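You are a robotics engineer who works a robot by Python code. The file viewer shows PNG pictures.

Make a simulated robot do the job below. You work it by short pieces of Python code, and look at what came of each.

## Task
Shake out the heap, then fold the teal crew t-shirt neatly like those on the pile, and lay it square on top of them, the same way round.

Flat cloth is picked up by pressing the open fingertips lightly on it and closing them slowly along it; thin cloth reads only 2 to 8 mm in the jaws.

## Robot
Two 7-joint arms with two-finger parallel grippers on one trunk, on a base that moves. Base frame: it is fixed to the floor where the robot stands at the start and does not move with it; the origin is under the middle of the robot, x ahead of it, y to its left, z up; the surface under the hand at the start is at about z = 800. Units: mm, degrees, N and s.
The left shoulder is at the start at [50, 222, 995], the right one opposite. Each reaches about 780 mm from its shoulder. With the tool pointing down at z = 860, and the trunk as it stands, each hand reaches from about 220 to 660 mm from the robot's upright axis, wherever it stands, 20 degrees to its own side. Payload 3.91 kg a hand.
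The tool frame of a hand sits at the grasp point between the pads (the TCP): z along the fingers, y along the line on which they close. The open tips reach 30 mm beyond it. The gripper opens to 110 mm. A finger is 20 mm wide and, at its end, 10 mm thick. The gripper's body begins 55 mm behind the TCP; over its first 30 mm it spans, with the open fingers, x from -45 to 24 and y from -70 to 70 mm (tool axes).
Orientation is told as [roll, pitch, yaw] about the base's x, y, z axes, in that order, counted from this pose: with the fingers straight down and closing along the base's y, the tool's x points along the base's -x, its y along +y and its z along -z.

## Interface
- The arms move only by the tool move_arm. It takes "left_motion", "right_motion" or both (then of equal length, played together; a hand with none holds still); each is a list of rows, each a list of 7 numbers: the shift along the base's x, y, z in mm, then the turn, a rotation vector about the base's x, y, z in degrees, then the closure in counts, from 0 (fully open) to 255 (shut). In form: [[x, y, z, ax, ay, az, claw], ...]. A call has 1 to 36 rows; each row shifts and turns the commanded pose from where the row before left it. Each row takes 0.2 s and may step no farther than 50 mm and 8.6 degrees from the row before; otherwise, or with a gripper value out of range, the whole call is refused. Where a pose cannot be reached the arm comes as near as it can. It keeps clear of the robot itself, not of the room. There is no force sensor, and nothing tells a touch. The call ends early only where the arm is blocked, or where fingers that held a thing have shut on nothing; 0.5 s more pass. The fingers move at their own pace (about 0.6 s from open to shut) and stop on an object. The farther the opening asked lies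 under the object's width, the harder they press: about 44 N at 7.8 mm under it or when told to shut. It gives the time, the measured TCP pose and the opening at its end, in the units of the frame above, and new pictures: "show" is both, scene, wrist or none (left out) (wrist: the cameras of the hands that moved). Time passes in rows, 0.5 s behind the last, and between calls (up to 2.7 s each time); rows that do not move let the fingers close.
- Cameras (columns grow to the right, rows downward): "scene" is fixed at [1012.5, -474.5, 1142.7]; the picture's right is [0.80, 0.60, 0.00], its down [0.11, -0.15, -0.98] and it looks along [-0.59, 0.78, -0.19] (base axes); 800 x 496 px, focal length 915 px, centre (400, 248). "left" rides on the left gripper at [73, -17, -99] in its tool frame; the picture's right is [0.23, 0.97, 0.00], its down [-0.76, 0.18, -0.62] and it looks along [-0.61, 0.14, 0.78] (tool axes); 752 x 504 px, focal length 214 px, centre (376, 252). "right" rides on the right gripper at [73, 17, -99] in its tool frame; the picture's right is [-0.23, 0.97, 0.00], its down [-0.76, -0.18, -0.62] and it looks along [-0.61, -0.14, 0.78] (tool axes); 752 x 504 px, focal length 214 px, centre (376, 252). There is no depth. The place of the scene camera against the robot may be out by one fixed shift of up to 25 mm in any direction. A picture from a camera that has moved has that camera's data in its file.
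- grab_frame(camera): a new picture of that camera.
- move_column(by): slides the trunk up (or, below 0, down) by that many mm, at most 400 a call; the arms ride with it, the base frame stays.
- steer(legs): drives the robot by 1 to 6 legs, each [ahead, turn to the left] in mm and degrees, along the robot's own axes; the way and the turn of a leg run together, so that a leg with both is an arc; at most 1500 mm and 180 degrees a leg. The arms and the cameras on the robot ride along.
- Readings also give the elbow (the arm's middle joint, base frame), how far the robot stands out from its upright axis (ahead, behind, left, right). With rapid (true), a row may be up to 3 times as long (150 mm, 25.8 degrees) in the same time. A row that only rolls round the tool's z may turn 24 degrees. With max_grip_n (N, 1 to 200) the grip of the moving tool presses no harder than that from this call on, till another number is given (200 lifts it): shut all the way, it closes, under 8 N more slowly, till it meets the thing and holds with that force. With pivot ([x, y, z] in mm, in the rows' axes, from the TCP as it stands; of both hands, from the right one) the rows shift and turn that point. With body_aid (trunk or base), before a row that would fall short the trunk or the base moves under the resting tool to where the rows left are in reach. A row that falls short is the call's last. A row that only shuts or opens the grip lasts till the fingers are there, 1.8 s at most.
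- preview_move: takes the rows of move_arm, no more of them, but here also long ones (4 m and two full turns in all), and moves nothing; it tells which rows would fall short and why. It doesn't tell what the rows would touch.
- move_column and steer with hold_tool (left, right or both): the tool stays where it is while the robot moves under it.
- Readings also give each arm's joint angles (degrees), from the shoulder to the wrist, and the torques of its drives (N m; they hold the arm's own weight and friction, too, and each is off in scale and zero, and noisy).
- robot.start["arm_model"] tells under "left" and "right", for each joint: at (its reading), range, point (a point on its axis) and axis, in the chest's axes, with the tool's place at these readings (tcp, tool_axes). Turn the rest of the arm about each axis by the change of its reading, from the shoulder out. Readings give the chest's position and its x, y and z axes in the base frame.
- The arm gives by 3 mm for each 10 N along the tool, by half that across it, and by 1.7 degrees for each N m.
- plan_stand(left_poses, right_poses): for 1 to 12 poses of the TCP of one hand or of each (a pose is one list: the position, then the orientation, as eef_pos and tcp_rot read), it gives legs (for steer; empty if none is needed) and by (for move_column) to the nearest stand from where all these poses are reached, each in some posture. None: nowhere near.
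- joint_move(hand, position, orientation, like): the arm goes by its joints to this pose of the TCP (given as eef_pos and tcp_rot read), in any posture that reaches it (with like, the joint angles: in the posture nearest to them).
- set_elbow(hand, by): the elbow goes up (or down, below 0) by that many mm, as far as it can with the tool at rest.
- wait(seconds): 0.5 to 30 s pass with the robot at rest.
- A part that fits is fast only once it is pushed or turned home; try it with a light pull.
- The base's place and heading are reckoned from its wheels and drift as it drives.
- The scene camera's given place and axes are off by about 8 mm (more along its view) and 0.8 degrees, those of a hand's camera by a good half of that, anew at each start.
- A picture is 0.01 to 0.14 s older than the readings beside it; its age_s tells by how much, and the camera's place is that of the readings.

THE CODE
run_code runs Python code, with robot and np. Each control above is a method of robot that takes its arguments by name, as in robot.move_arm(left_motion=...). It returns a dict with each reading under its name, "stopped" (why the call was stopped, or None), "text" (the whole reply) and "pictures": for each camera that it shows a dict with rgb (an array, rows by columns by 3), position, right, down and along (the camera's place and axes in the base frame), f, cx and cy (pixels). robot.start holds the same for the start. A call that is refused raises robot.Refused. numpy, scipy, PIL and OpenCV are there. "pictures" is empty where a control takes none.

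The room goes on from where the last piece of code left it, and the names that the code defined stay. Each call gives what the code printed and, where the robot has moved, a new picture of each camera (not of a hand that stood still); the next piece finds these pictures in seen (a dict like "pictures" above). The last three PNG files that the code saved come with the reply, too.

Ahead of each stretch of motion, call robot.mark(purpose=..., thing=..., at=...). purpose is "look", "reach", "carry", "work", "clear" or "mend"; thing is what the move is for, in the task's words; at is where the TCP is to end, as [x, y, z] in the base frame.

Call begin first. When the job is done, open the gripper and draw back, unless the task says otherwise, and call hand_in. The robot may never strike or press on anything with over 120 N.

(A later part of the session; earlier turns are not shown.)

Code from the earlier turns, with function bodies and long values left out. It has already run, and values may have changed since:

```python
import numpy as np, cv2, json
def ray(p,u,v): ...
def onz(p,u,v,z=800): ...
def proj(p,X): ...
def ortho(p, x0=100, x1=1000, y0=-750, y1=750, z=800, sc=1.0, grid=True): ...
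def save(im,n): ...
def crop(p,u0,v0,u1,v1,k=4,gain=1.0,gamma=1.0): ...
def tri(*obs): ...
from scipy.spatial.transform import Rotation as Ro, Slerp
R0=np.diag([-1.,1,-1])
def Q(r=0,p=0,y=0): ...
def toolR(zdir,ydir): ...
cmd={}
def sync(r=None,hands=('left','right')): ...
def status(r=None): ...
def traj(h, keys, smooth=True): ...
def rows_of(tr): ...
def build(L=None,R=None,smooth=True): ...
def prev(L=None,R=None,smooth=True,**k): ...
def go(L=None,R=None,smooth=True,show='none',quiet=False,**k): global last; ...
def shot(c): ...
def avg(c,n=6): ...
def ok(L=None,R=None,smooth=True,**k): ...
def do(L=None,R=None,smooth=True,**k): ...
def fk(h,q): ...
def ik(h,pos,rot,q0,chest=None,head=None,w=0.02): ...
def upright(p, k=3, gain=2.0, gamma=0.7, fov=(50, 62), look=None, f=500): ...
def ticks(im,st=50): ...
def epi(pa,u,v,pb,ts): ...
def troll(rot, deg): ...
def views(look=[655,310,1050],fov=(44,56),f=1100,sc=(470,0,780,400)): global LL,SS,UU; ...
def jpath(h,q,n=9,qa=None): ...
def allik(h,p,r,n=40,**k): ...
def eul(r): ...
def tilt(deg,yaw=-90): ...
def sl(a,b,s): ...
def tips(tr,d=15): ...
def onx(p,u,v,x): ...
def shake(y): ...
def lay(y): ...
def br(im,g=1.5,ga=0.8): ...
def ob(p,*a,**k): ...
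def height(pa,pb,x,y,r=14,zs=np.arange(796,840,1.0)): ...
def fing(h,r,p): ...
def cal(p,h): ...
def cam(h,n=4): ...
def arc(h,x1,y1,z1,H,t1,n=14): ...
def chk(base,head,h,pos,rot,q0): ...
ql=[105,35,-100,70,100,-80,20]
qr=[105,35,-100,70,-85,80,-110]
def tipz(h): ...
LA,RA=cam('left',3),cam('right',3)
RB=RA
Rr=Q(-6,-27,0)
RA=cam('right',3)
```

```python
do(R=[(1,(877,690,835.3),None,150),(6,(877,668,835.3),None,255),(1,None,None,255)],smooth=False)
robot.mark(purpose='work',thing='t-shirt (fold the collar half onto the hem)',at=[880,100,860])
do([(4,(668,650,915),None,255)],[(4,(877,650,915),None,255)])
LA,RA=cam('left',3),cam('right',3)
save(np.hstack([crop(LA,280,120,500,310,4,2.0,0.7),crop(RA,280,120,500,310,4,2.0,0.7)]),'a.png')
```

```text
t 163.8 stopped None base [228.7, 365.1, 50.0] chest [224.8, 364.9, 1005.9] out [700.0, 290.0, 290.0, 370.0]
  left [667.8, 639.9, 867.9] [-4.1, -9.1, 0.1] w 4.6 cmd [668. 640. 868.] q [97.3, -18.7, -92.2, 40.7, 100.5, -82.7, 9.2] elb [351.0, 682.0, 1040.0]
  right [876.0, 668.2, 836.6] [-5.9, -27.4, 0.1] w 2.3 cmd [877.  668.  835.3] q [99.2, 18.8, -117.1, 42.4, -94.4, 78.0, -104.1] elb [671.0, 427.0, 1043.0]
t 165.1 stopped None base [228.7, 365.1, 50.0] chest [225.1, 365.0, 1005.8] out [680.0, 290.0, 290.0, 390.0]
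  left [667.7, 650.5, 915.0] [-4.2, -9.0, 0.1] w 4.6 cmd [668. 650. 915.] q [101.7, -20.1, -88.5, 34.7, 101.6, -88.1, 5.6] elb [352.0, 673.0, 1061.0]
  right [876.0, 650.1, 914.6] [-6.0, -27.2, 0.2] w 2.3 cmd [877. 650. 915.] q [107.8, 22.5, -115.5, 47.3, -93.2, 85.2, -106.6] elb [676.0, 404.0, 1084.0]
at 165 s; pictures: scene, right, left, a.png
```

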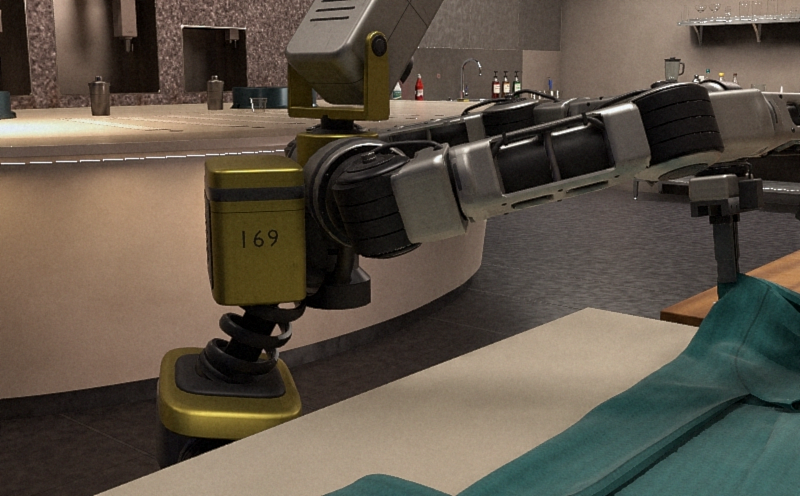

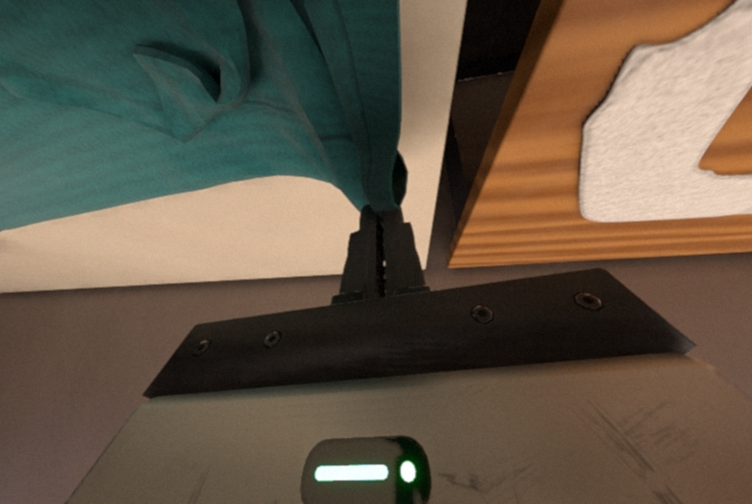

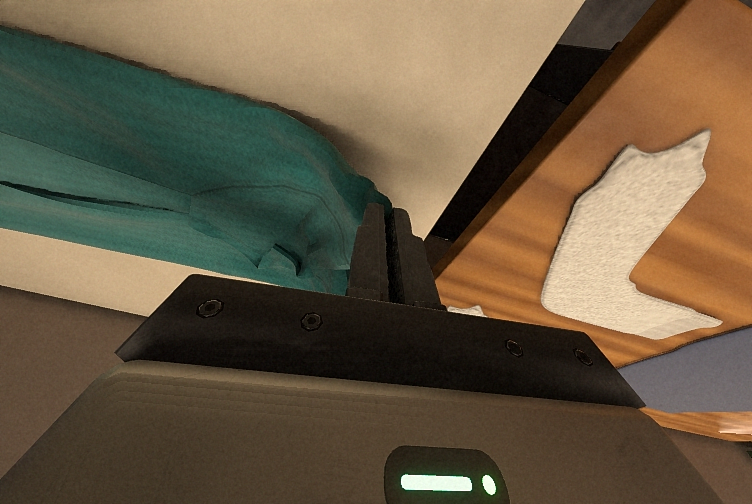

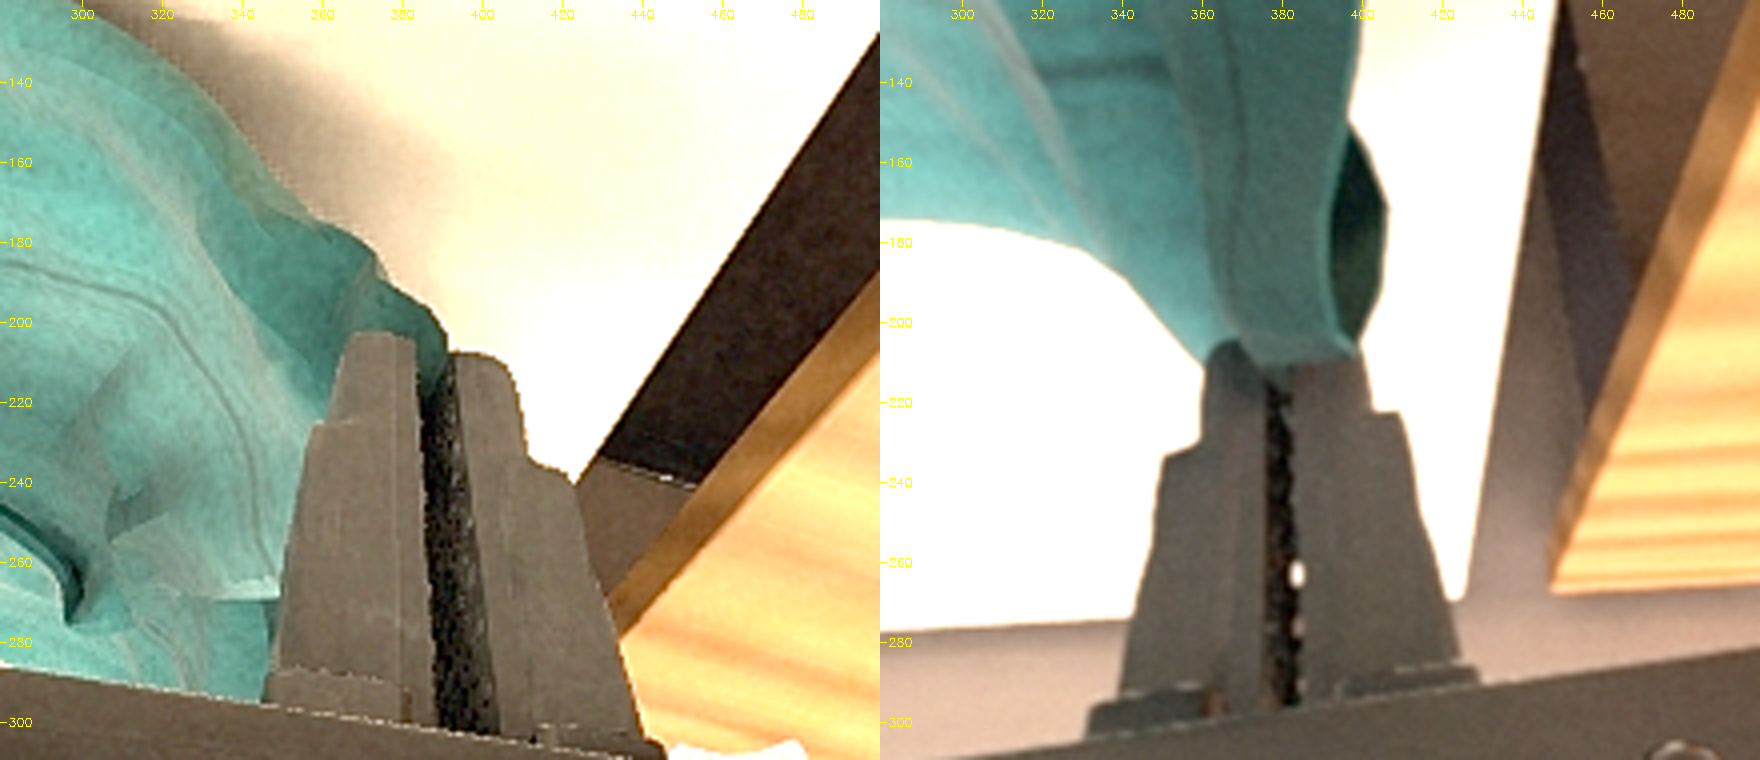

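```python
def fold(th,yc=378,r=288,H=262):
    t=np.radians(th);return yc+r*np.cos(t),812+H*np.sin(t)
def pose(h,th,roll,pitch):
    y,z=fold(th);Rr_=Ro.from_euler('x',roll,degrees=True)*Q(0,pitch,0);x=(674 if h=='left' else 889)
    return np.array([x,y,z])-30*(Rr_.as_matrix()@R0)[:,2],Rr_
B=(222,360)
def feas(h,th,roll,pitch,head):
    ch=np.array([B[0],B[1],1006]);p,r=pose(h,th,roll,pitch)
    q,e,el=ik(h,p,r,ql if h=='left' else qr,chest=ch,head=head);return e,q
for th,heads in [(50,(50,22)),(60,(50,22)),(70,(50,22)),(100,(22,-8)),(115,(22,-8)),(130,(22,-8)),(180,(-8,-12))]:
    for head in heads:
        print(th,head,'L',[(ro,feas('left',th,ro,-12,head)[0]) for ro in(-10,-25,-40)],'R',[(ro,pi,feas('right',th,ro,pi,head)[0]) for ro in(0,15) for pi in(-27,-42)])
```

```text
50 50 L [(-10, 13.9), (-25, 8.8), (-40, 6.4)] R [(0, -27, 0.0), (0, -42, 0.0), (15, -27, 0.0), (15, -42, 0.0)]
50 22 L [(-10, 0.0), (-25, 0.0), (-40, 0.0)] R [(0, -27, 25.7), (0, -42, 0.0), (15, -27, 0.5), (15, -42, 0.0)]
60 50 L [(-10, 24.8), (-25, 15.3), (-40, 8.2)] R [(0, -27, 0.0), (0, -42, 0.0), (15, -27, 0.0), (15, -42, 0.0)]
60 22 L [(-10, 0.0), (-25, 0.0), (-40, 0.0)] R [(0, -27, 13.7), (0, -42, 0.0), (15, -27, 0.0), (15, -42, 0.0)]
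70 50 L [(-10, 37.9), (-25, 24.2), (-40, 12.6)] R [(0, -27, 0.0), (0, -42, 0.0), (15, -27, 0.0), (15, -42, 0.0)]
70 22 L [(-10, 0.0), (-25, 0.0), (-40, 0.0)] R [(0, -27, 0.5), (0, -42, 0.0), (15, -27, 0.0), (15, -42, 0.0)]
100 22 L [(-10, 0.0), (-25, 0.0), (-40, 0.0)] R [(0, -27, 0.0), (0, -42, 0.0), (15, -27, 0.0), (15, -42, 0.0)]
100 -8 L [(-10, 0.0), (-25, 0.0), (-40, 0.0)] R [(0, -27, 39.0), (0, -42, 0.1), (15, -27, 26.4), (15, -42, 0.0)]
115 22 L [(-10, 30.1), (-25, 0.0), (-40, 0.0)] R [(0, -27, 0.0), (0, -42, 0.0), (15, -27, 0.0), (15, -42, 0.0)]
115 -8 L [(-10, 0.0), (-25, 0.0), (-40, 0.0)] R [(0, -27, 18.6), (0, -42, 0.0), (15, -27, 10.2), (15, -42, 0.0)]
130 22 L [(-10, 63.6), (-25, 28.1), (-40, 0.0)] R [(0, -27, 0.0), (0, -42, 0.0), (15, -27, 0.0), (15, -42, 0.0)]
130 -8 L [(-10, 0.0), (-25, 0.0), (-40, 0.0)] R [(0, -27, 0.7), (0, -42, 0.0), (15, -27, 0.1), (15, -42, 0.0)]
180 -8 L [(-10, 0.0), (-25, 0.0), (-40, 0.0)] R [(0, -27, 0.0), (0, -42, 0.0), (15, -27, 0.0), (15, -42, 0.0)]
180 -12 L [(-10, 0.0), (-25, 0.0), (-40, 0.0)] R [(0, -27, 0.0), (0, -42, 0.0), (15, -27, 0.0), (15, -42, 0.0)]
at 165 s; pictures: none, as the robot has not moved
```

```python
B=(225,365);print('50:',[(th,feas('left',th,-22,-10,50)[0]) for th in(30,36,42,48)])
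B=(213,350)
print('50 back:',[(th,feas('left',th,-22,pi,50)[0]) for th in(30,36,42) for pi in(-10,-18)])
for th in(36,42):
    for head in(30,26,22): print(th,head,'R',[(ro,pi,feas('right',th,ro,pi,head)[0]) for ro in(10,20) for pi in(-35,-42)])
for th in(105,112,120):
    print(th,'L26',[(ro,feas('left',th,ro,-12,26)[0]) for ro in(-25,-35,-42)],'R-8',[(ro,pi,feas('right',th,ro,pi,-8)[0]) for ro in(0,12) for pi in(-38,-45)])
print('end',[(ro,feas('left',180,ro,-8,-8)) for ro in(0,-10)],[(pi,feas('right',180,10,pi,-8)) for pi in(-20,-28)])
```

```text
50: [(30, 3.7), (36, 5.8), (42, 8.6), (48, 11.9)]
50 back: [(30, 14.8), (30, 0.0), (36, 16.5), (36, 0.0), (42, 18.6), (42, 0.0)]
36 30 R [(10, -35, 0.0), (10, -42, 0.0), (20, -35, 0.0), (20, -42, 0.0)]
36 26 R [(10, -35, 4.2), (10, -42, 0.0), (20, -35, 0.0), (20, -42, 0.0)]
36 22 R [(10, -35, 16.3), (10, -42, 3.9), (20, -35, 0.1), (20, -42, 0.0)]
42 30 R [(10, -35, 0.0), (10, -42, 0.0), (20, -35, 0.0), (20, -42, 0.0)]
42 26 R [(10, -35, 0.1), (10, -42, 0.0), (20, -35, 0.0), (20, -42, 0.0)]
42 22 R [(10, -35, 10.3), (10, -42, 0.1), (20, -35, 0.0), (20, -42, 0.0)]
105 L26 [(-25, 0.0), (-35, 0.0), (-42, 0.0)] R-8 [(0, -38, 9.5), (0, -45, 0.0), (12, -38, 0.7), (12, -45, 0.0)]
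112 L26 [(-25, 5.9), (-35, 0.0), (-42, 0.0)] R-8 [(0, -38, 0.2), (0, -45, 0.0), (12, -38, 0.0), (12, -45, 0.0)]
120 L26 [(-25, 21.3), (-35, 0.8), (-42, 0.0)] R-8 [(0, -38, 0.0), (0, -45, 0.0), (12, -38, 0.0), (12, -45, 0.0)]
end [(0, (24.7, array([ 93., -23., -90.,  44.,  85., -85.,  75.]))), (-10, (0.0, array([  98.,  -22., -100.,   43.,  100.,  -74.,   74.])))] [(-20, (5.9, array([  89.,   11.,  -83.,   26.,  -90.,   71., -172.]))), (-28, (0.0, array([  91.,   20.,  -95.,   44.,  -85.,   59., -163.])))]
at 165 s; pictures: none, as the robot has not moved
```

```python
def seg(h,ths,r0,r1):
    k=[]
    for i,th in enumerate(ths):
        s=(i+1)/len(ths);p,r=pose(h,th,r0[0]+(r1[0]-r0[0])*s,r0[1]+(r1[1]-r0[1])*s);k.append((1,p,r,255))
    return k
ths=[20,24,28,33,38,42]
do(seg('left',ths,(-4,-9),(-22,-21)),seg('right',ths,(-6,-27),(16,-41)),smooth=False)
last=robot.steer(legs=[[-16,0],[0,-24]],hold_tool='both');sync();status()
```

```text
t 167.2 stopped None base [228.7, 365.1, 50.0] chest [225.0, 365.0, 1006.0] out [610.0, 290.0, 290.0, 500.0]
  left [662.7, 602.6, 1013.2] [-23.3, -19.5, 8.1] w 4.6 cmd [ 663.2  602.5 1013.3] q [105.6, -10.7, -76.6, 49.2, 110.5, -81.8, 18.1] elb [323.0, 710.0, 1088.0]
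  right [868.8, 585.8, 1009.3] [20.9, -39.2, -13.6] w 2.3 cmd [ 869.3  585.8 1009.1] q [126.9, 47.3, -117.5, 87.8, -106.9, 76.2, -84.8] elb [699.0, 262.0, 1128.0]
t 172.2 stopped None base [214.5, 350.8, 26.7] chest [214.7, 352.7, 1006.4] out [720.0, 290.0, 400.0, 300.0]
  left [660.2, 607.8, 1013.4] [-23.3, -19.3, 8.9] w 4.6 cmd [ 660.2  607.8 1013.4] q [104.5, 26.0, -78.8, 80.0, 106.9, -80.1, 36.0] elb [348.0, 794.0, 1079.0]
  right [866.6, 593.4, 1009.0] [20.7, -39.3, -12.7] w 2.3 cmd [ 866.6  593.4 1009. ] q [112.1, 4.0, -107.1, 45.6, -97.6, 66.4, -103.1] elb [609.0, 299.0, 1113.0]
at 172 s; pictures: scene, right, left
```

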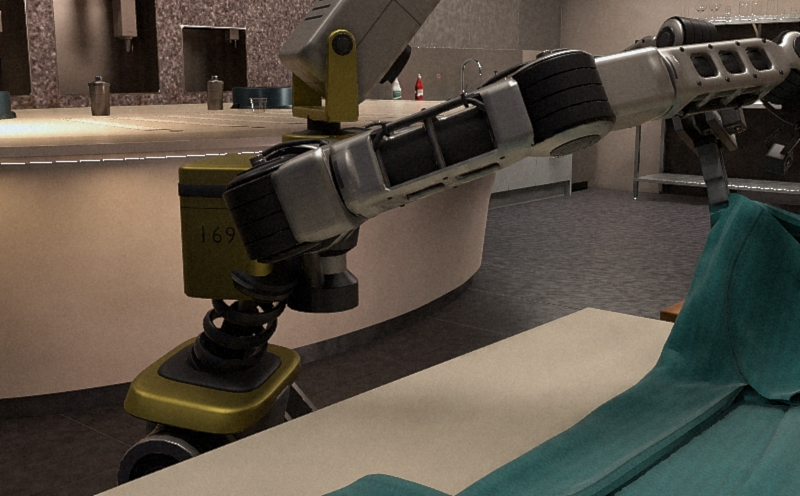

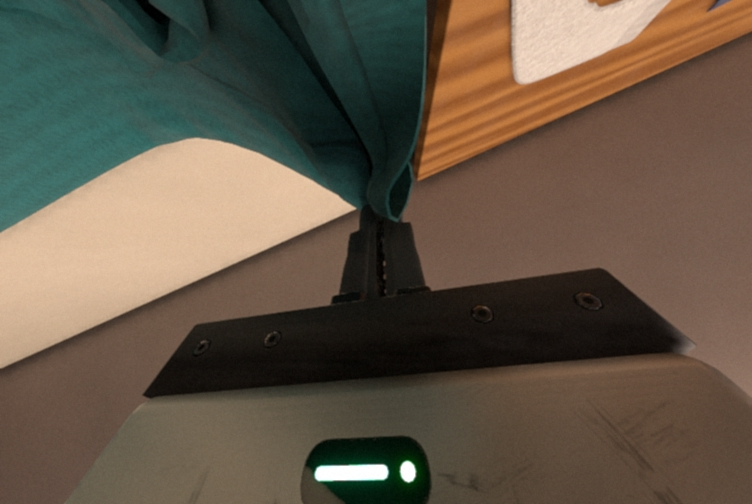

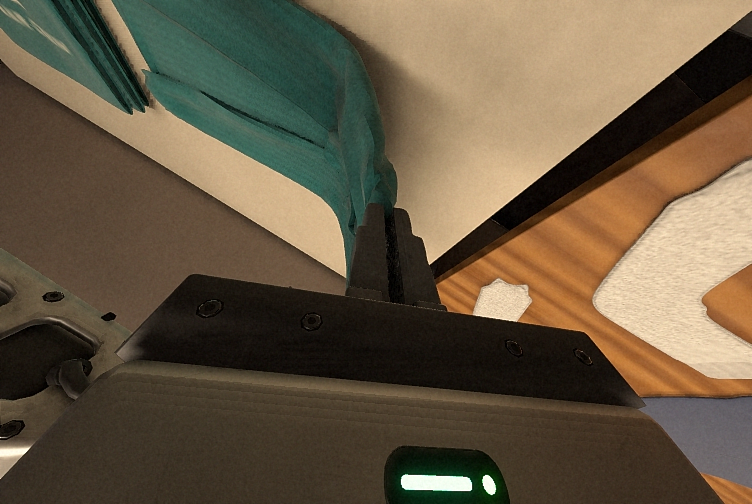

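```python
ths=list(np.linspace(47,112,10))
do(seg('left',ths,(-22,-21),(-35,-12)),seg('right',ths,(16,-41),(10,-44)),smooth=False)
last=robot.steer(legs=[[0,-36]],hold_tool='both');sync();status()
LA,RA,SS=cam('left',3),cam('right',3),avg('scene',3)
save(ob(LA,560,1000,-60,420,z=808,sc=2),'a.png')
```

```text
t 175.1 stopped None base [214.5, 350.8, 26.7] chest [214.6, 352.7, 1006.9] out [580.0, 290.0, 290.0, 530.0]
  left [667.3, 286.9, 1078.8] [-35.5, -10.2, 7.1] w 4.2 cmd [ 667.8  286.9 1079. ] q [114.3, -19.3, -73.1, 49.7, 115.5, -76.1, 52.9] elb [434.0, 580.0, 1125.0]
  right [867.7, 266.4, 1075.8] [13.9, -43.1, -9.5] w 2.3 cmd [ 868.2  266.4 1076.2] q [133.4, 58.5, -109.8, 92.4, -100.6, 76.6, -117.1] elb [583.0, 15.0, 1120.0]
t 181.2 stopped None base [215.6, 353.2, -8.4] chest [214.6, 352.7, 1006.3] out [690.0, 290.0, 420.0, 290.0]
  left [669.5, 298.1, 1079.3] [-35.4, -9.8, 8.3] w 4.2 cmd [ 669.5  298.1 1079.3] q [115.4, 29.7, -80.1, 92.8, 108.8, -74.1, 82.5] elb [552.0, 660.0, 1124.0]
  right [869.9, 282.9, 1076.0] [13.6, -43.0, -7.8] w 2.3 cmd [ 869.9  282.9 1076. ] q [115.2, -0.5, -95.8, 41.7, -87.0, 63.8, -140.0] elb [503.0, 110.0, 1131.0]
at 182 s; pictures: scene, right, left, a.png
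```

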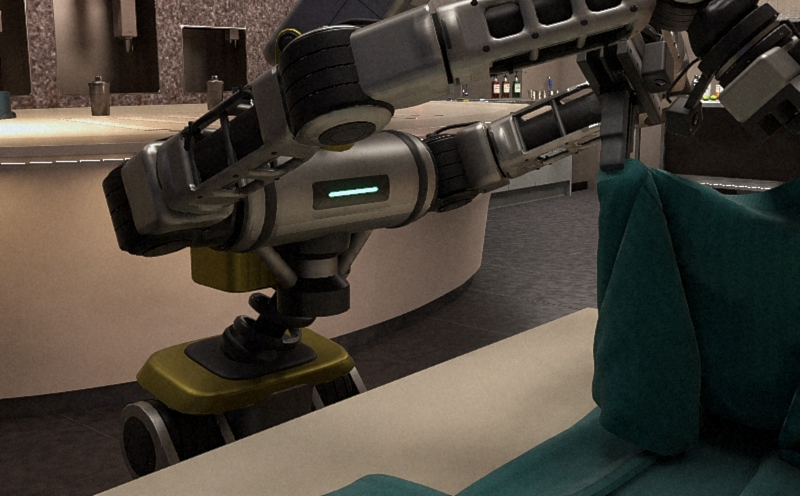

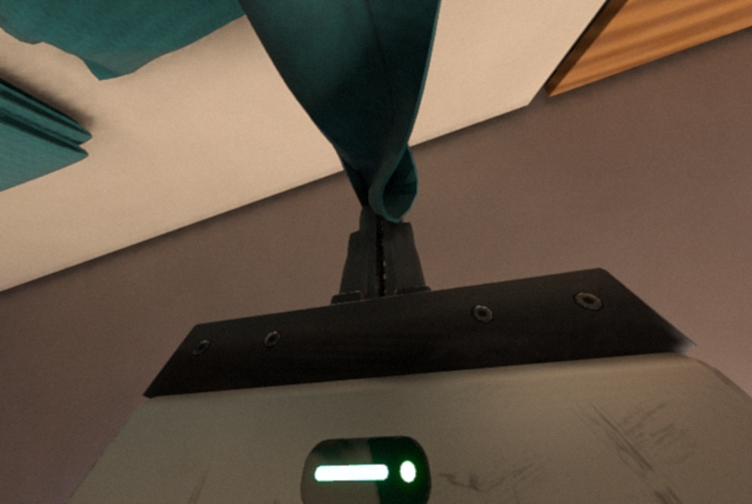

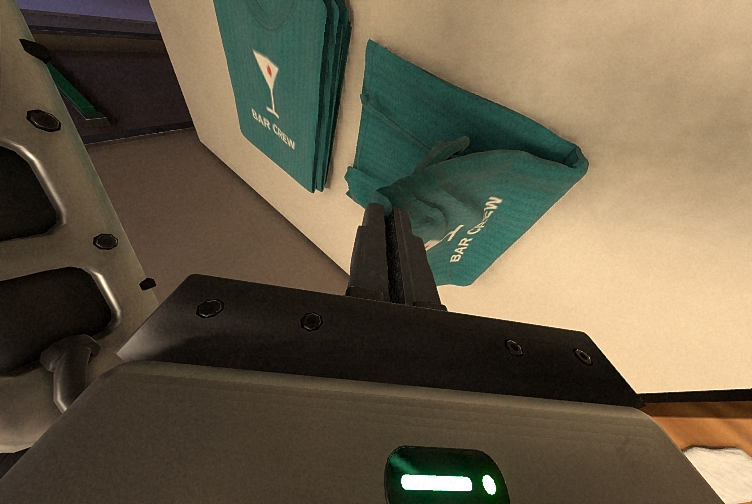

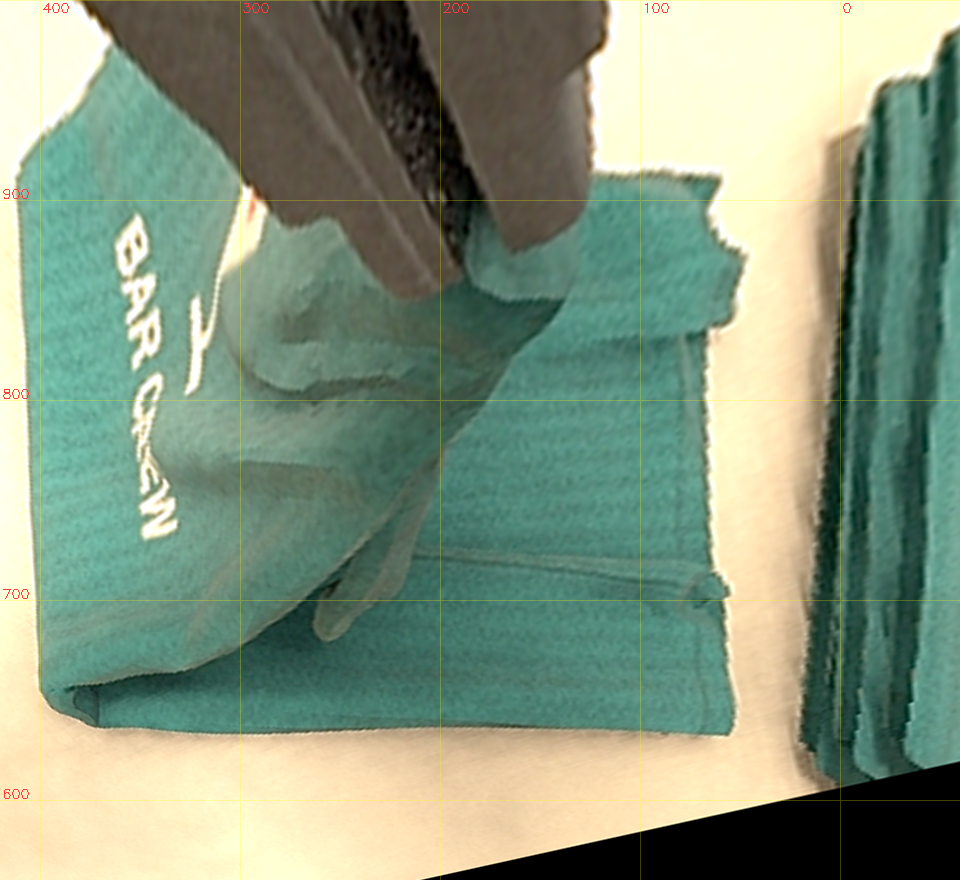

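```python
save(crop(SS,560,130,800,496,3,3.0,0.7),'a.png');save(crop(LA,340,20,600,300,4,2.0,0.7),'b.png');save(crop(RA,0,0,450,240,3,2.4,0.7),'c.png')
```

```text
at 182 s; pictures: a.png, b.png, c.png
```

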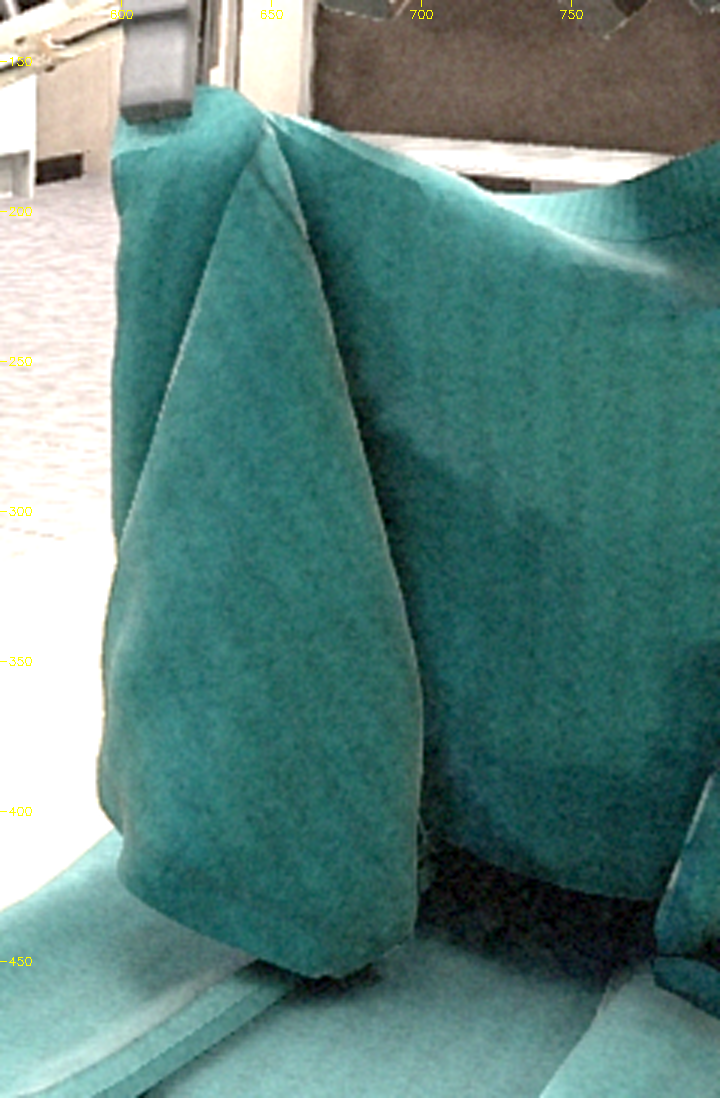

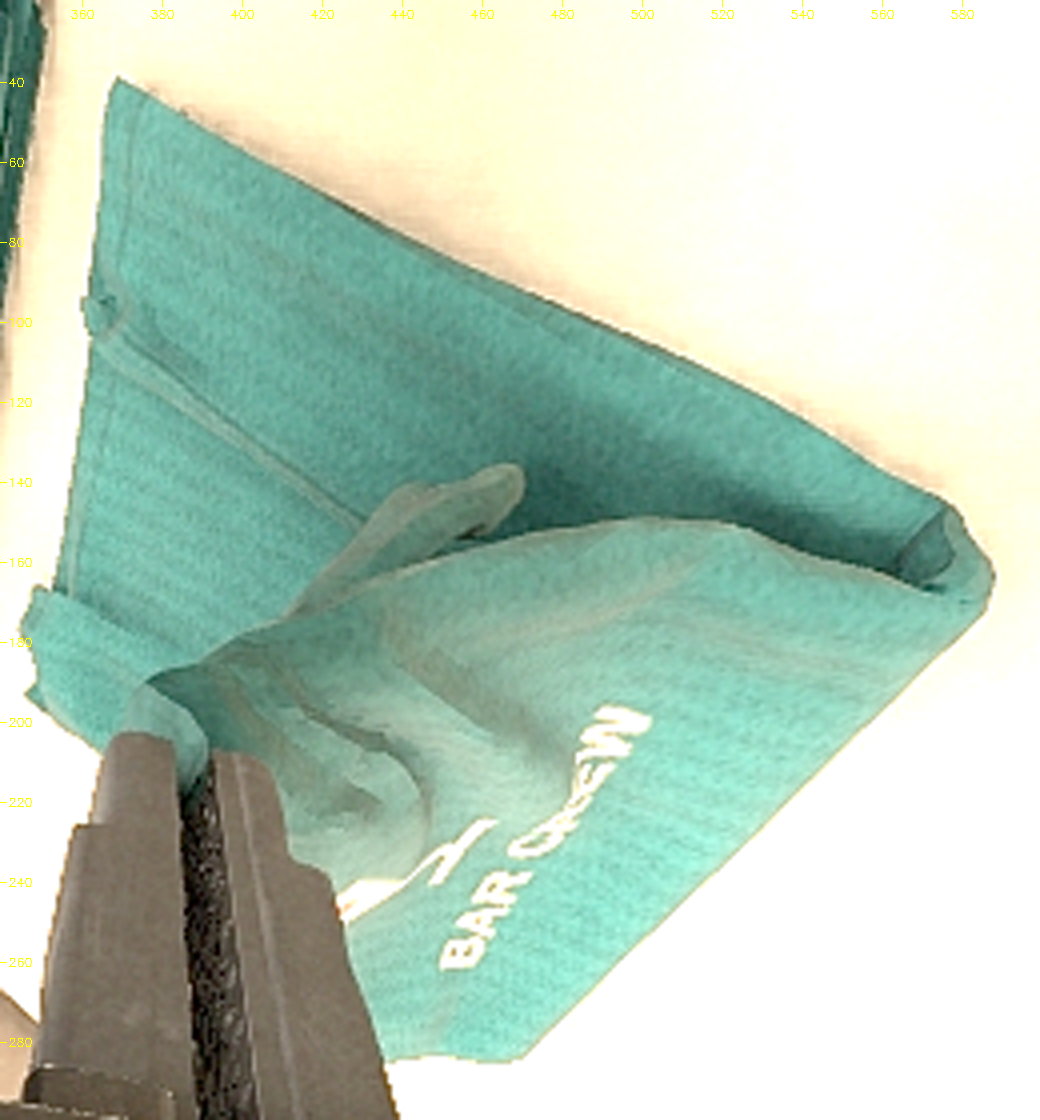

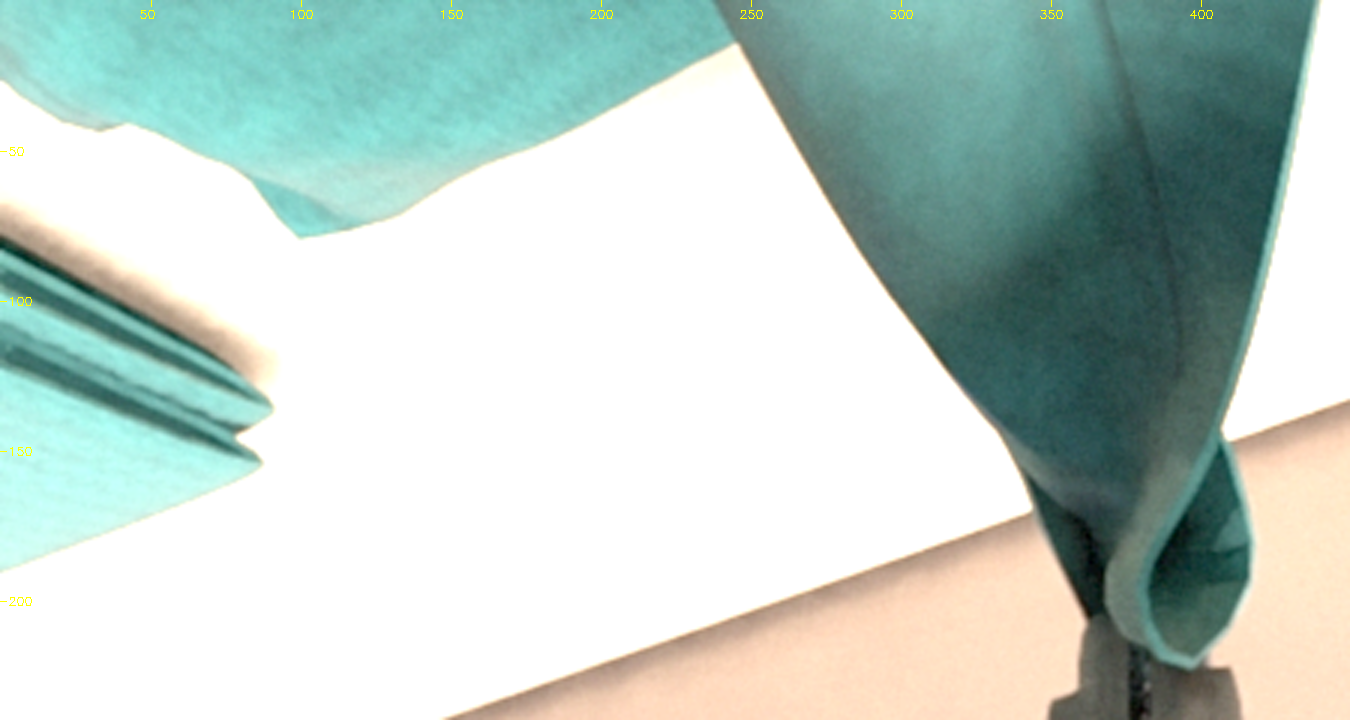

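```python
def seg3(h,ths,r0,r1,x0,x1,y1,z1,yaw1=0):
    k=[]
    for i,th in enumerate(ths):
        s=(i+1)/len(ths);y,z=fold(th)
        y+=(y1-90)*s;z+=(z1-812)*s
        r=Ro.from_euler('z',yaw1*s,degrees=True)*Ro.from_euler('x',r0[0]+(r1[0]-r0[0])*s,degrees=True)*Q(0,r0[1]+(r1[1]-r0[1])*s,0)
        k.append((1,np.array([x0+(x1-x0)*s,y,z])-30*(r.as_matrix()@R0)[:,2],r,255))
    return k
ths=[115,121,128,135,142,149,156,162,168,173,177,180]
for le in[(-8,-6),(-14,-6),(-20,-6)]:
  for re in [(22,-28)]:
    L=seg3('left',ths,(-35,-12),le,674,661,88,831);R=seg3('right',ths,(10,-44),re,889,880,95,831,5)
    print(le,re,ok(L,R,smooth=False))
```

```text
left hand would fall short: row 12 (row 12: joint 2 at its end (1 is at the shoulder); short by 5.0 mm and 1.0 degrees; no clear posture reaches the last pose from here; it does with the base 100.0 mm ahead and 0.0 to the left; it does with the tool turned by [-15.0, 0.0, -2.0] degrees about the base axes; with body_aid the robot looks for a place from which the rows are in reach)
right hand would fall short: row 12 (row 12: joint 7 at its end (1 is at the shoulder); short by 4.0 mm and 1.0 degrees; another posture of the arm reaches the last pose; with body_aid the robot looks for a place from which the rows are in reach)
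(-8, -6) (22, -28) False
right hand would fall short: row 12 (row 12: joint 7 at its end (1 is at the shoulder); short by 4.0 mm and 1.0 degrees; another posture of the arm reaches the last pose; with body_aid the robot looks for a place from which the rows are in reach)
(-14, -6) (22, -28) False
right hand would fall short: row 12 (row 12: joint 7 at its end (1 is at the shoulder); short by 4.0 mm and 1.0 degrees; another posture of the arm reaches the last pose; with body_aid the robot looks for a place from which the rows are in reach)
(-20, -6) (22, -28) False
at 182 s; pictures: scene
```

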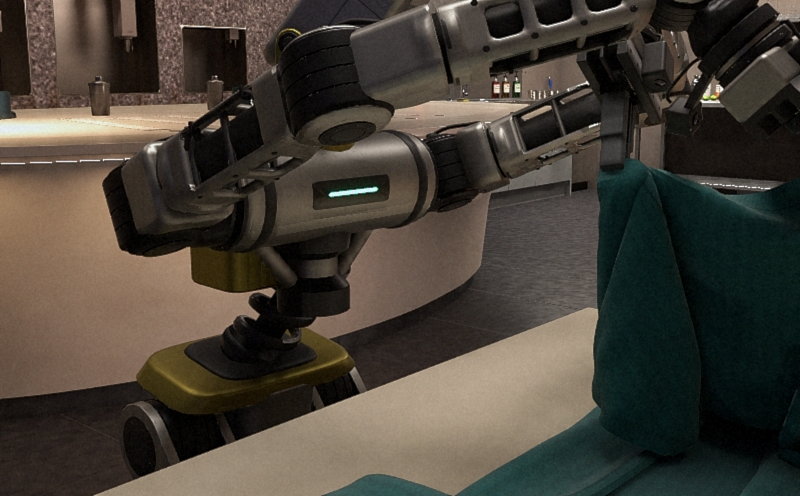

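```python
L=seg3('left',ths,(-35,-12),(-14,-6),674,661,88,831);R=seg3('right',ths,(10,-44),(14,-28),889,880,95,831,-2)
do(L,R,smooth=False)
LA,RA,SS=cam('left',3),cam('right',3),avg('scene',3)
save(np.hstack([ob(LA,560,1000,-60,420,z=820,sc=1.8),ob(RA,560,1000,-60,420,z=820,sc=1.8)]),'a.png')
```

```text
t 184.5 stopped None base [215.6, 353.2, -8.4] chest [214.5, 352.7, 1006.1] out [700.0, 290.0, 290.0, 390.0]
  left [657.6, 94.7, 860.0] [-14.2, -5.9, 1.6] w 4.2 cmd [657.9  95.2 859.9] q [99.2, -18.3, -96.7, 50.5, 100.0, -73.1, 77.6] elb [550.0, 416.0, 1048.0]
  right [865.6, 89.1, 857.1] [16.0, -27.2, -9.3] w 2.3 cmd [865.7  89.1 856.7] q [93.6, 24.3, -95.4, 50.1, -81.7, 58.0, -158.1] elb [494.0, -17.0, 1022.0]
at 185 s; pictures: scene, right, left, a.png
```

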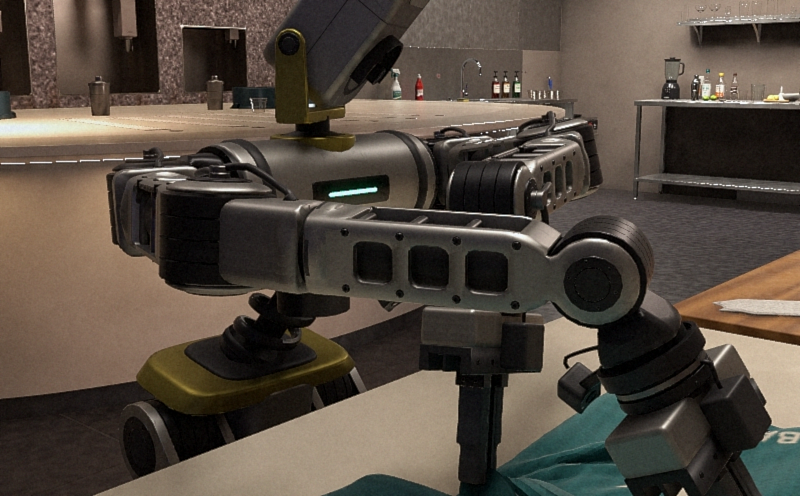

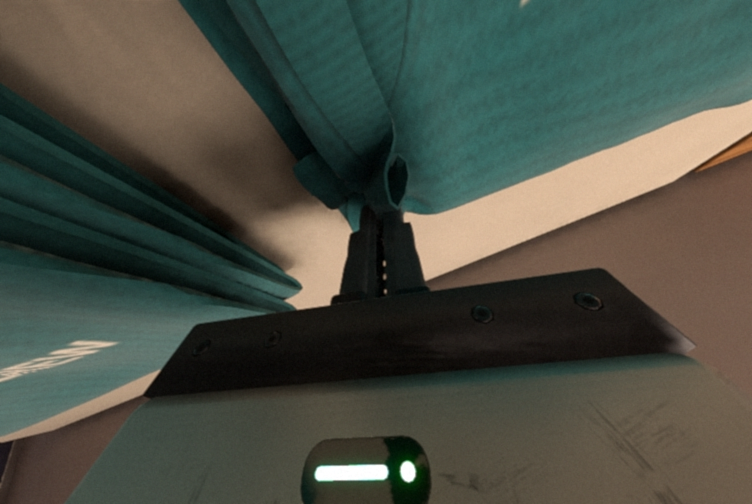

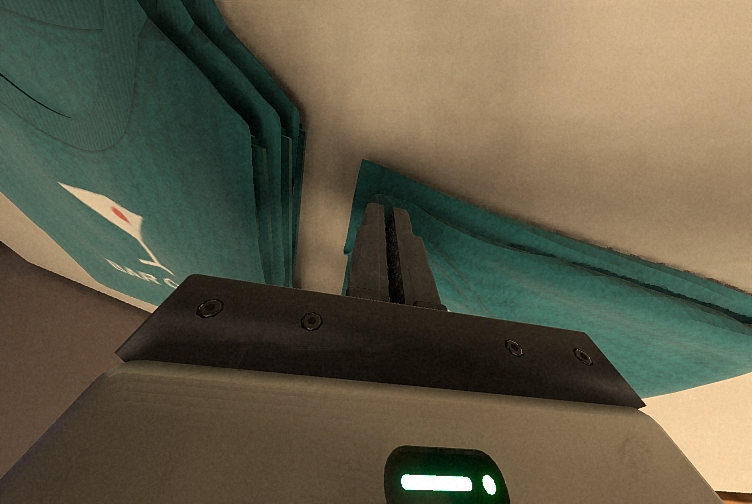

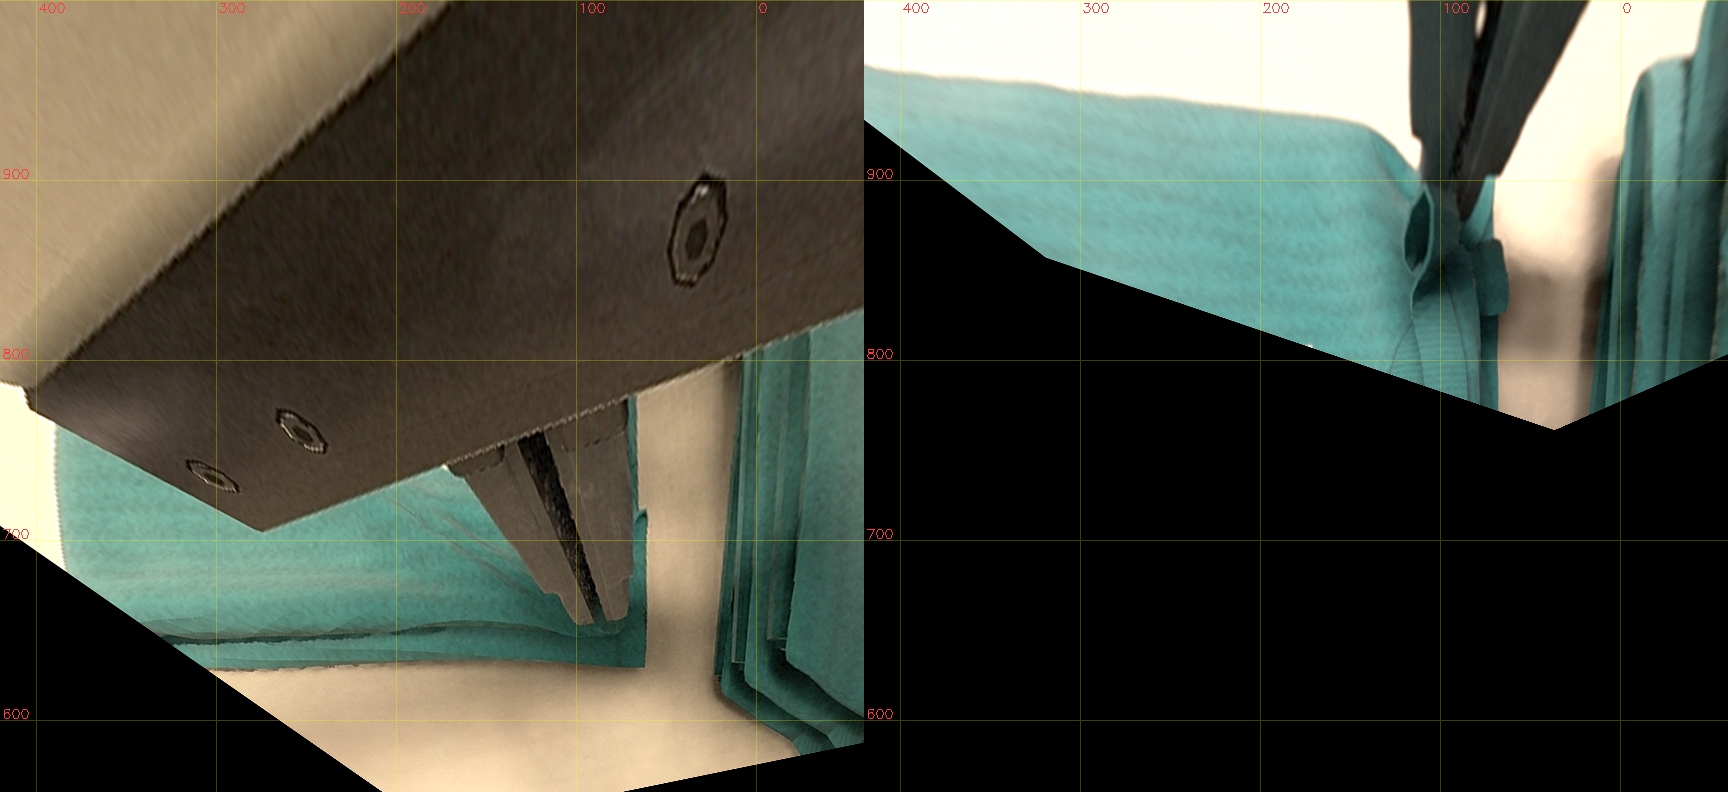

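```python
robot.mark(purpose='clear',thing='shoulders of the t-shirt',at=[655,80,950])
pl,rl=cmd['left'];pr,rr=cmd['right']
Rl2=Q(-20,-6,0)
L=[(2,pl+[0,-6,1],None,215),(1,None,None,215),(3,pl+[0,-24,8],Q(-21,-6,2),215),(2,pl+[0,-24,45],Q(-24,-6,2),215)]
R=[(2,pr+[0,-7,1],None,215),(1,None,None,215),(3,pr+[0,-30,10],None,215),(2,pr+[0,-30,50],None,215)]
do(L,R,smooth=False)
robot.mark(purpose='reach',thing='folded t-shirt',at=[660,80,840])
L=[(8,(600,260,1040),Q(-10,-12,-5),130)]
R=[(8,(760,-10,1040),Q(8,-16,-10),130)]
do(L,R)
LA,RA,SS=cam('left',4),cam('right',4),avg('scene',3)
save(np.hstack([ob(LA,560,1000,-60,440,z=825,sc=1.8),ob(RA,560,1000,-60,440,z=825,sc=1.8)]),'a.png')
```

```text
t 187.2 stopped None base [215.6, 353.2, -8.4] chest [214.6, 352.7, 1006.7] out [710.0, 290.0, 290.0, 390.0]
  left [658.0, 71.2, 904.9] [-23.9, -6.1, 1.7] w 17.5 cmd [657.9  71.2 904.9] q [101.6, -16.8, -92.5, 51.7, 101.4, -67.6, 77.2] elb [552.0, 423.0, 1062.0]
  right [865.3, 59.0, 906.4] [15.6, -26.9, -9.1] w 17.5 cmd [865.7  59.1 906.7] q [97.7, 24.8, -93.1, 45.1, -79.3, 64.7, -163.6] elb [491.0, -19.0, 1043.0]
t 189.3 stopped None base [215.6, 353.2, -8.4] chest [214.7, 352.6, 1006.2] out [620.0, 290.0, 330.0, 440.0]
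  left [600.0, 260.4, 1040.1] [-10.0, -12.1, -5.1] w 54.3 cmd [ 600.  260. 1040.] q [122.1, 13.3, -85.8, 91.5, 110.9, -88.6, 83.3] elb [548.0, 579.0, 1164.0]
  right [759.2, -10.2, 1039.6] [7.8, -16.1, -9.9] w 54.3 cmd [ 760.  -10. 1040.] q [116.5, 35.6, -96.2, 54.5, -76.2, 92.3, -159.1] elb [436.0, -62.1, 1118.0]
at 189 s; pictures: scene, right, left, a.png
```

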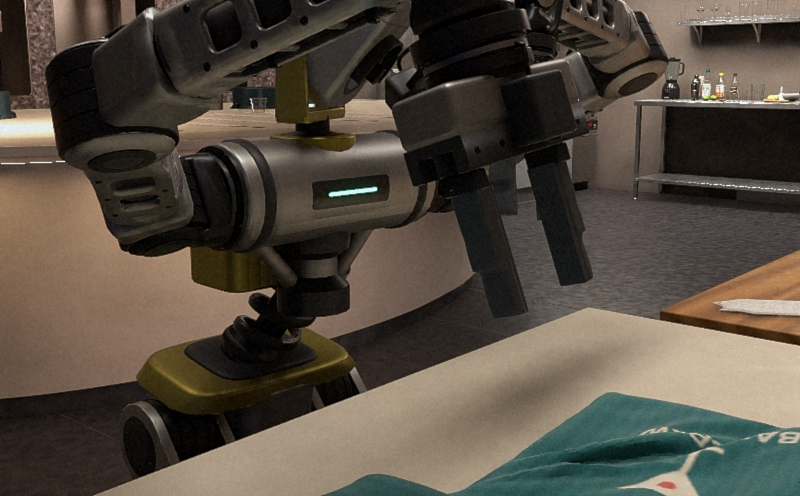

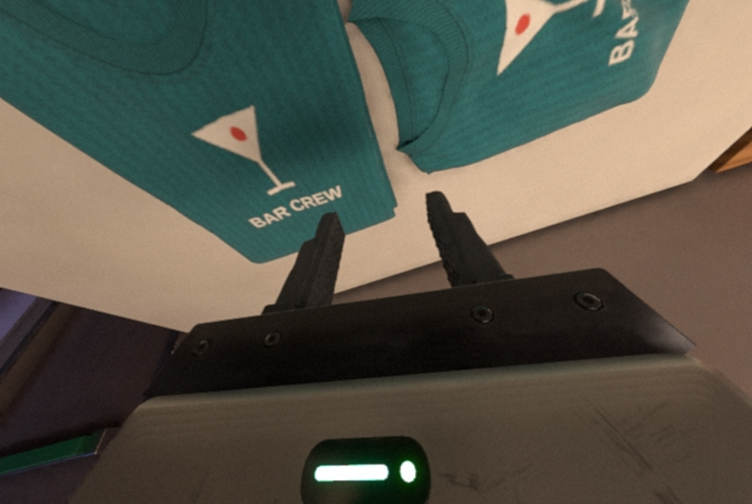

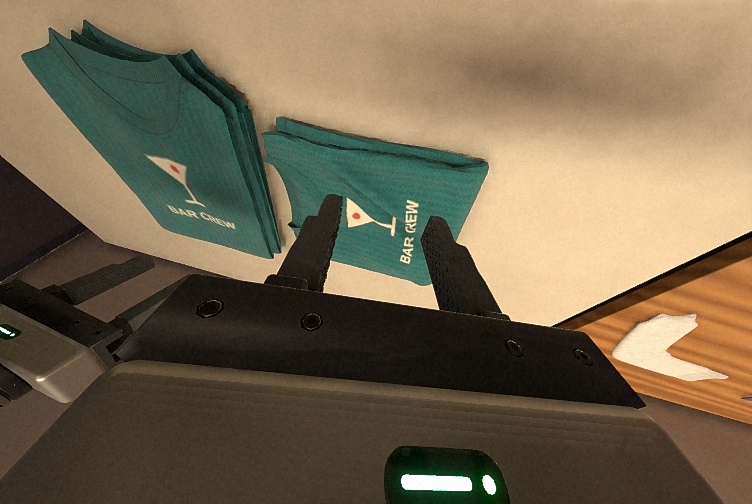

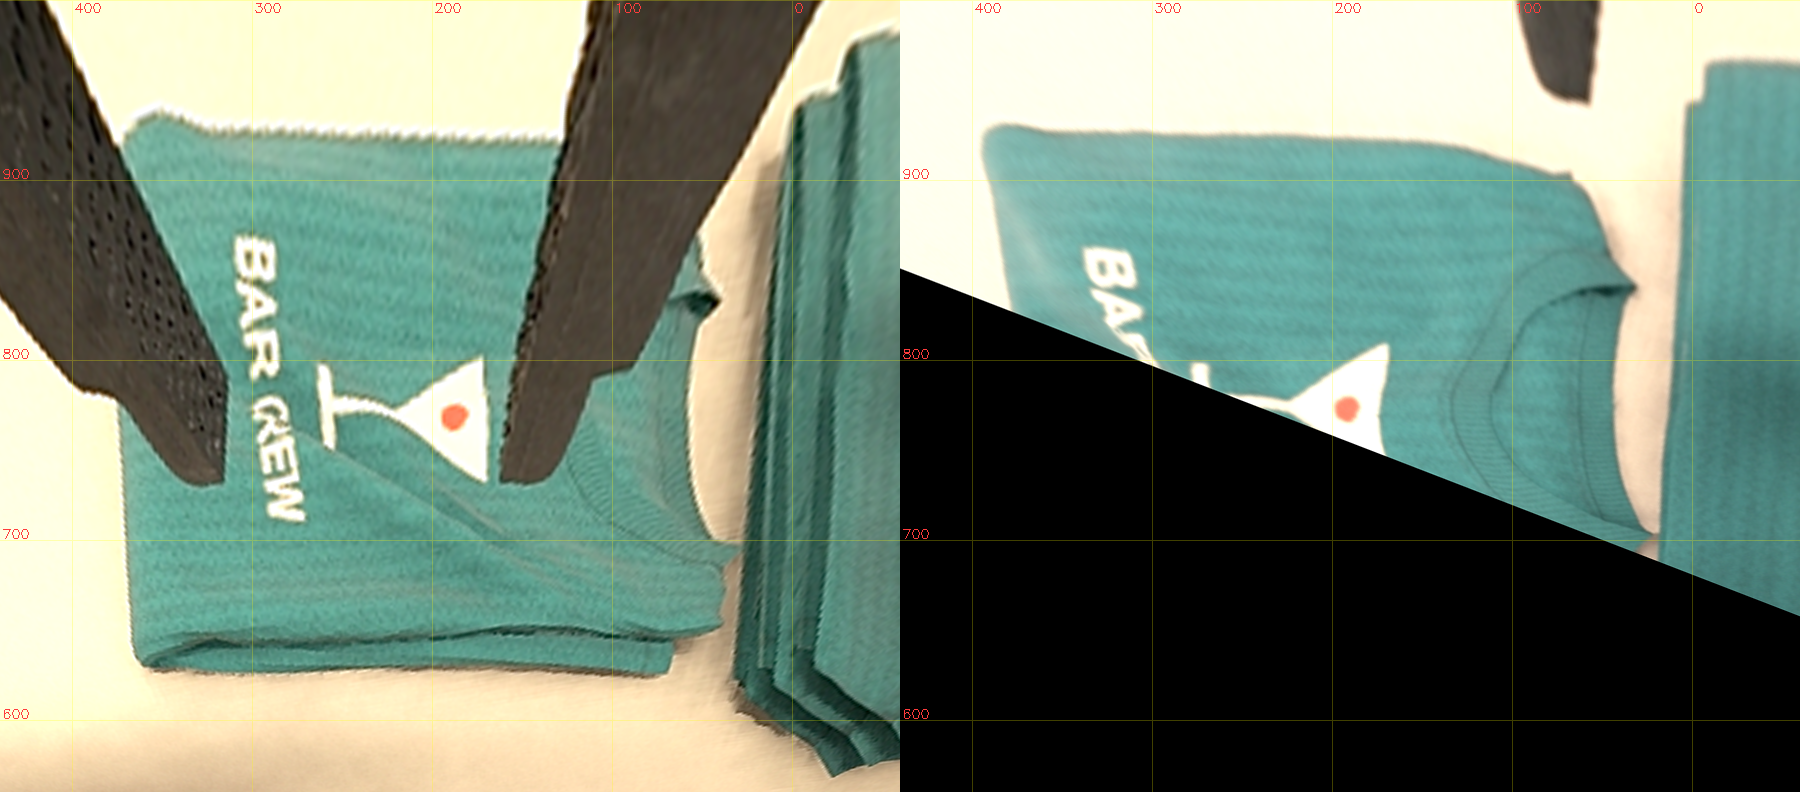

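```python
print('near sh',tri((LA,263,133),(RA,348,12)) if False else '')
for xy in [(768,188),(765,120),(700,280),(850,300),(775,260),(790,60)]: print(xy,height(LA,RA,*xy,r=16,zs=np.arange(805,860,1.0)))
LP,RP=LA,RA
robot.mark(purpose='reach',thing='folded t-shirt',at=[655,80,840])
last=robot.steer(legs=[[0,94],[-385,0],[0,-60],[75,0]]);sync();status()
LA,RA,SS=cam('left',4),cam('right',4),avg('scene',3)
save(np.hstack([ob(LA,560,1000,-100,440,z=825,sc=1.7),ob(RA,560,1000,-100,440,z=825,sc=1.7)]),'a.png')
```

```text
near sh 
(768, 188) (np.float64(848.0), 0.23)
(765, 120) (np.float64(814.0), 0.08)
(700, 280) (np.float64(805.0), 0.0)
(850, 300) (np.float64(841.0), 0.42)
(775, 260) (np.float64(819.0), 0.3)
(790, 60) (np.float64(808.0), 0.9)
t 200.7 stopped stopped in leg 4: the robot was blocked (the scanner: something stands in the base's way); the commanded pose is now the measured one base [204.9, -18.5, 27.4] chest [200.2, -19.1, 1006.3] out [620.0, 290.0, 320.0, 440.0]
  left [568.0, 129.2, 1040.0] [-9.9, -12.0, 30.4] w 54.3 cmd [ 568.   129.2 1040. ] q [122.0, 13.1, -85.7, 91.2, 110.9, -88.8, 83.3] elb [341.0, 358.0, 1163.0]
  right [854.1, 2.1, 1039.6] [7.8, -16.1, 25.6] w 54.3 cmd [ 854.1    2.1 1039.6] q [116.5, 35.7, -96.0, 54.6, -76.3, 92.3, -159.1] elb [621.0, -228.0, 1117.0]
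at 201 s; pictures: scene, right, left, a.png
```

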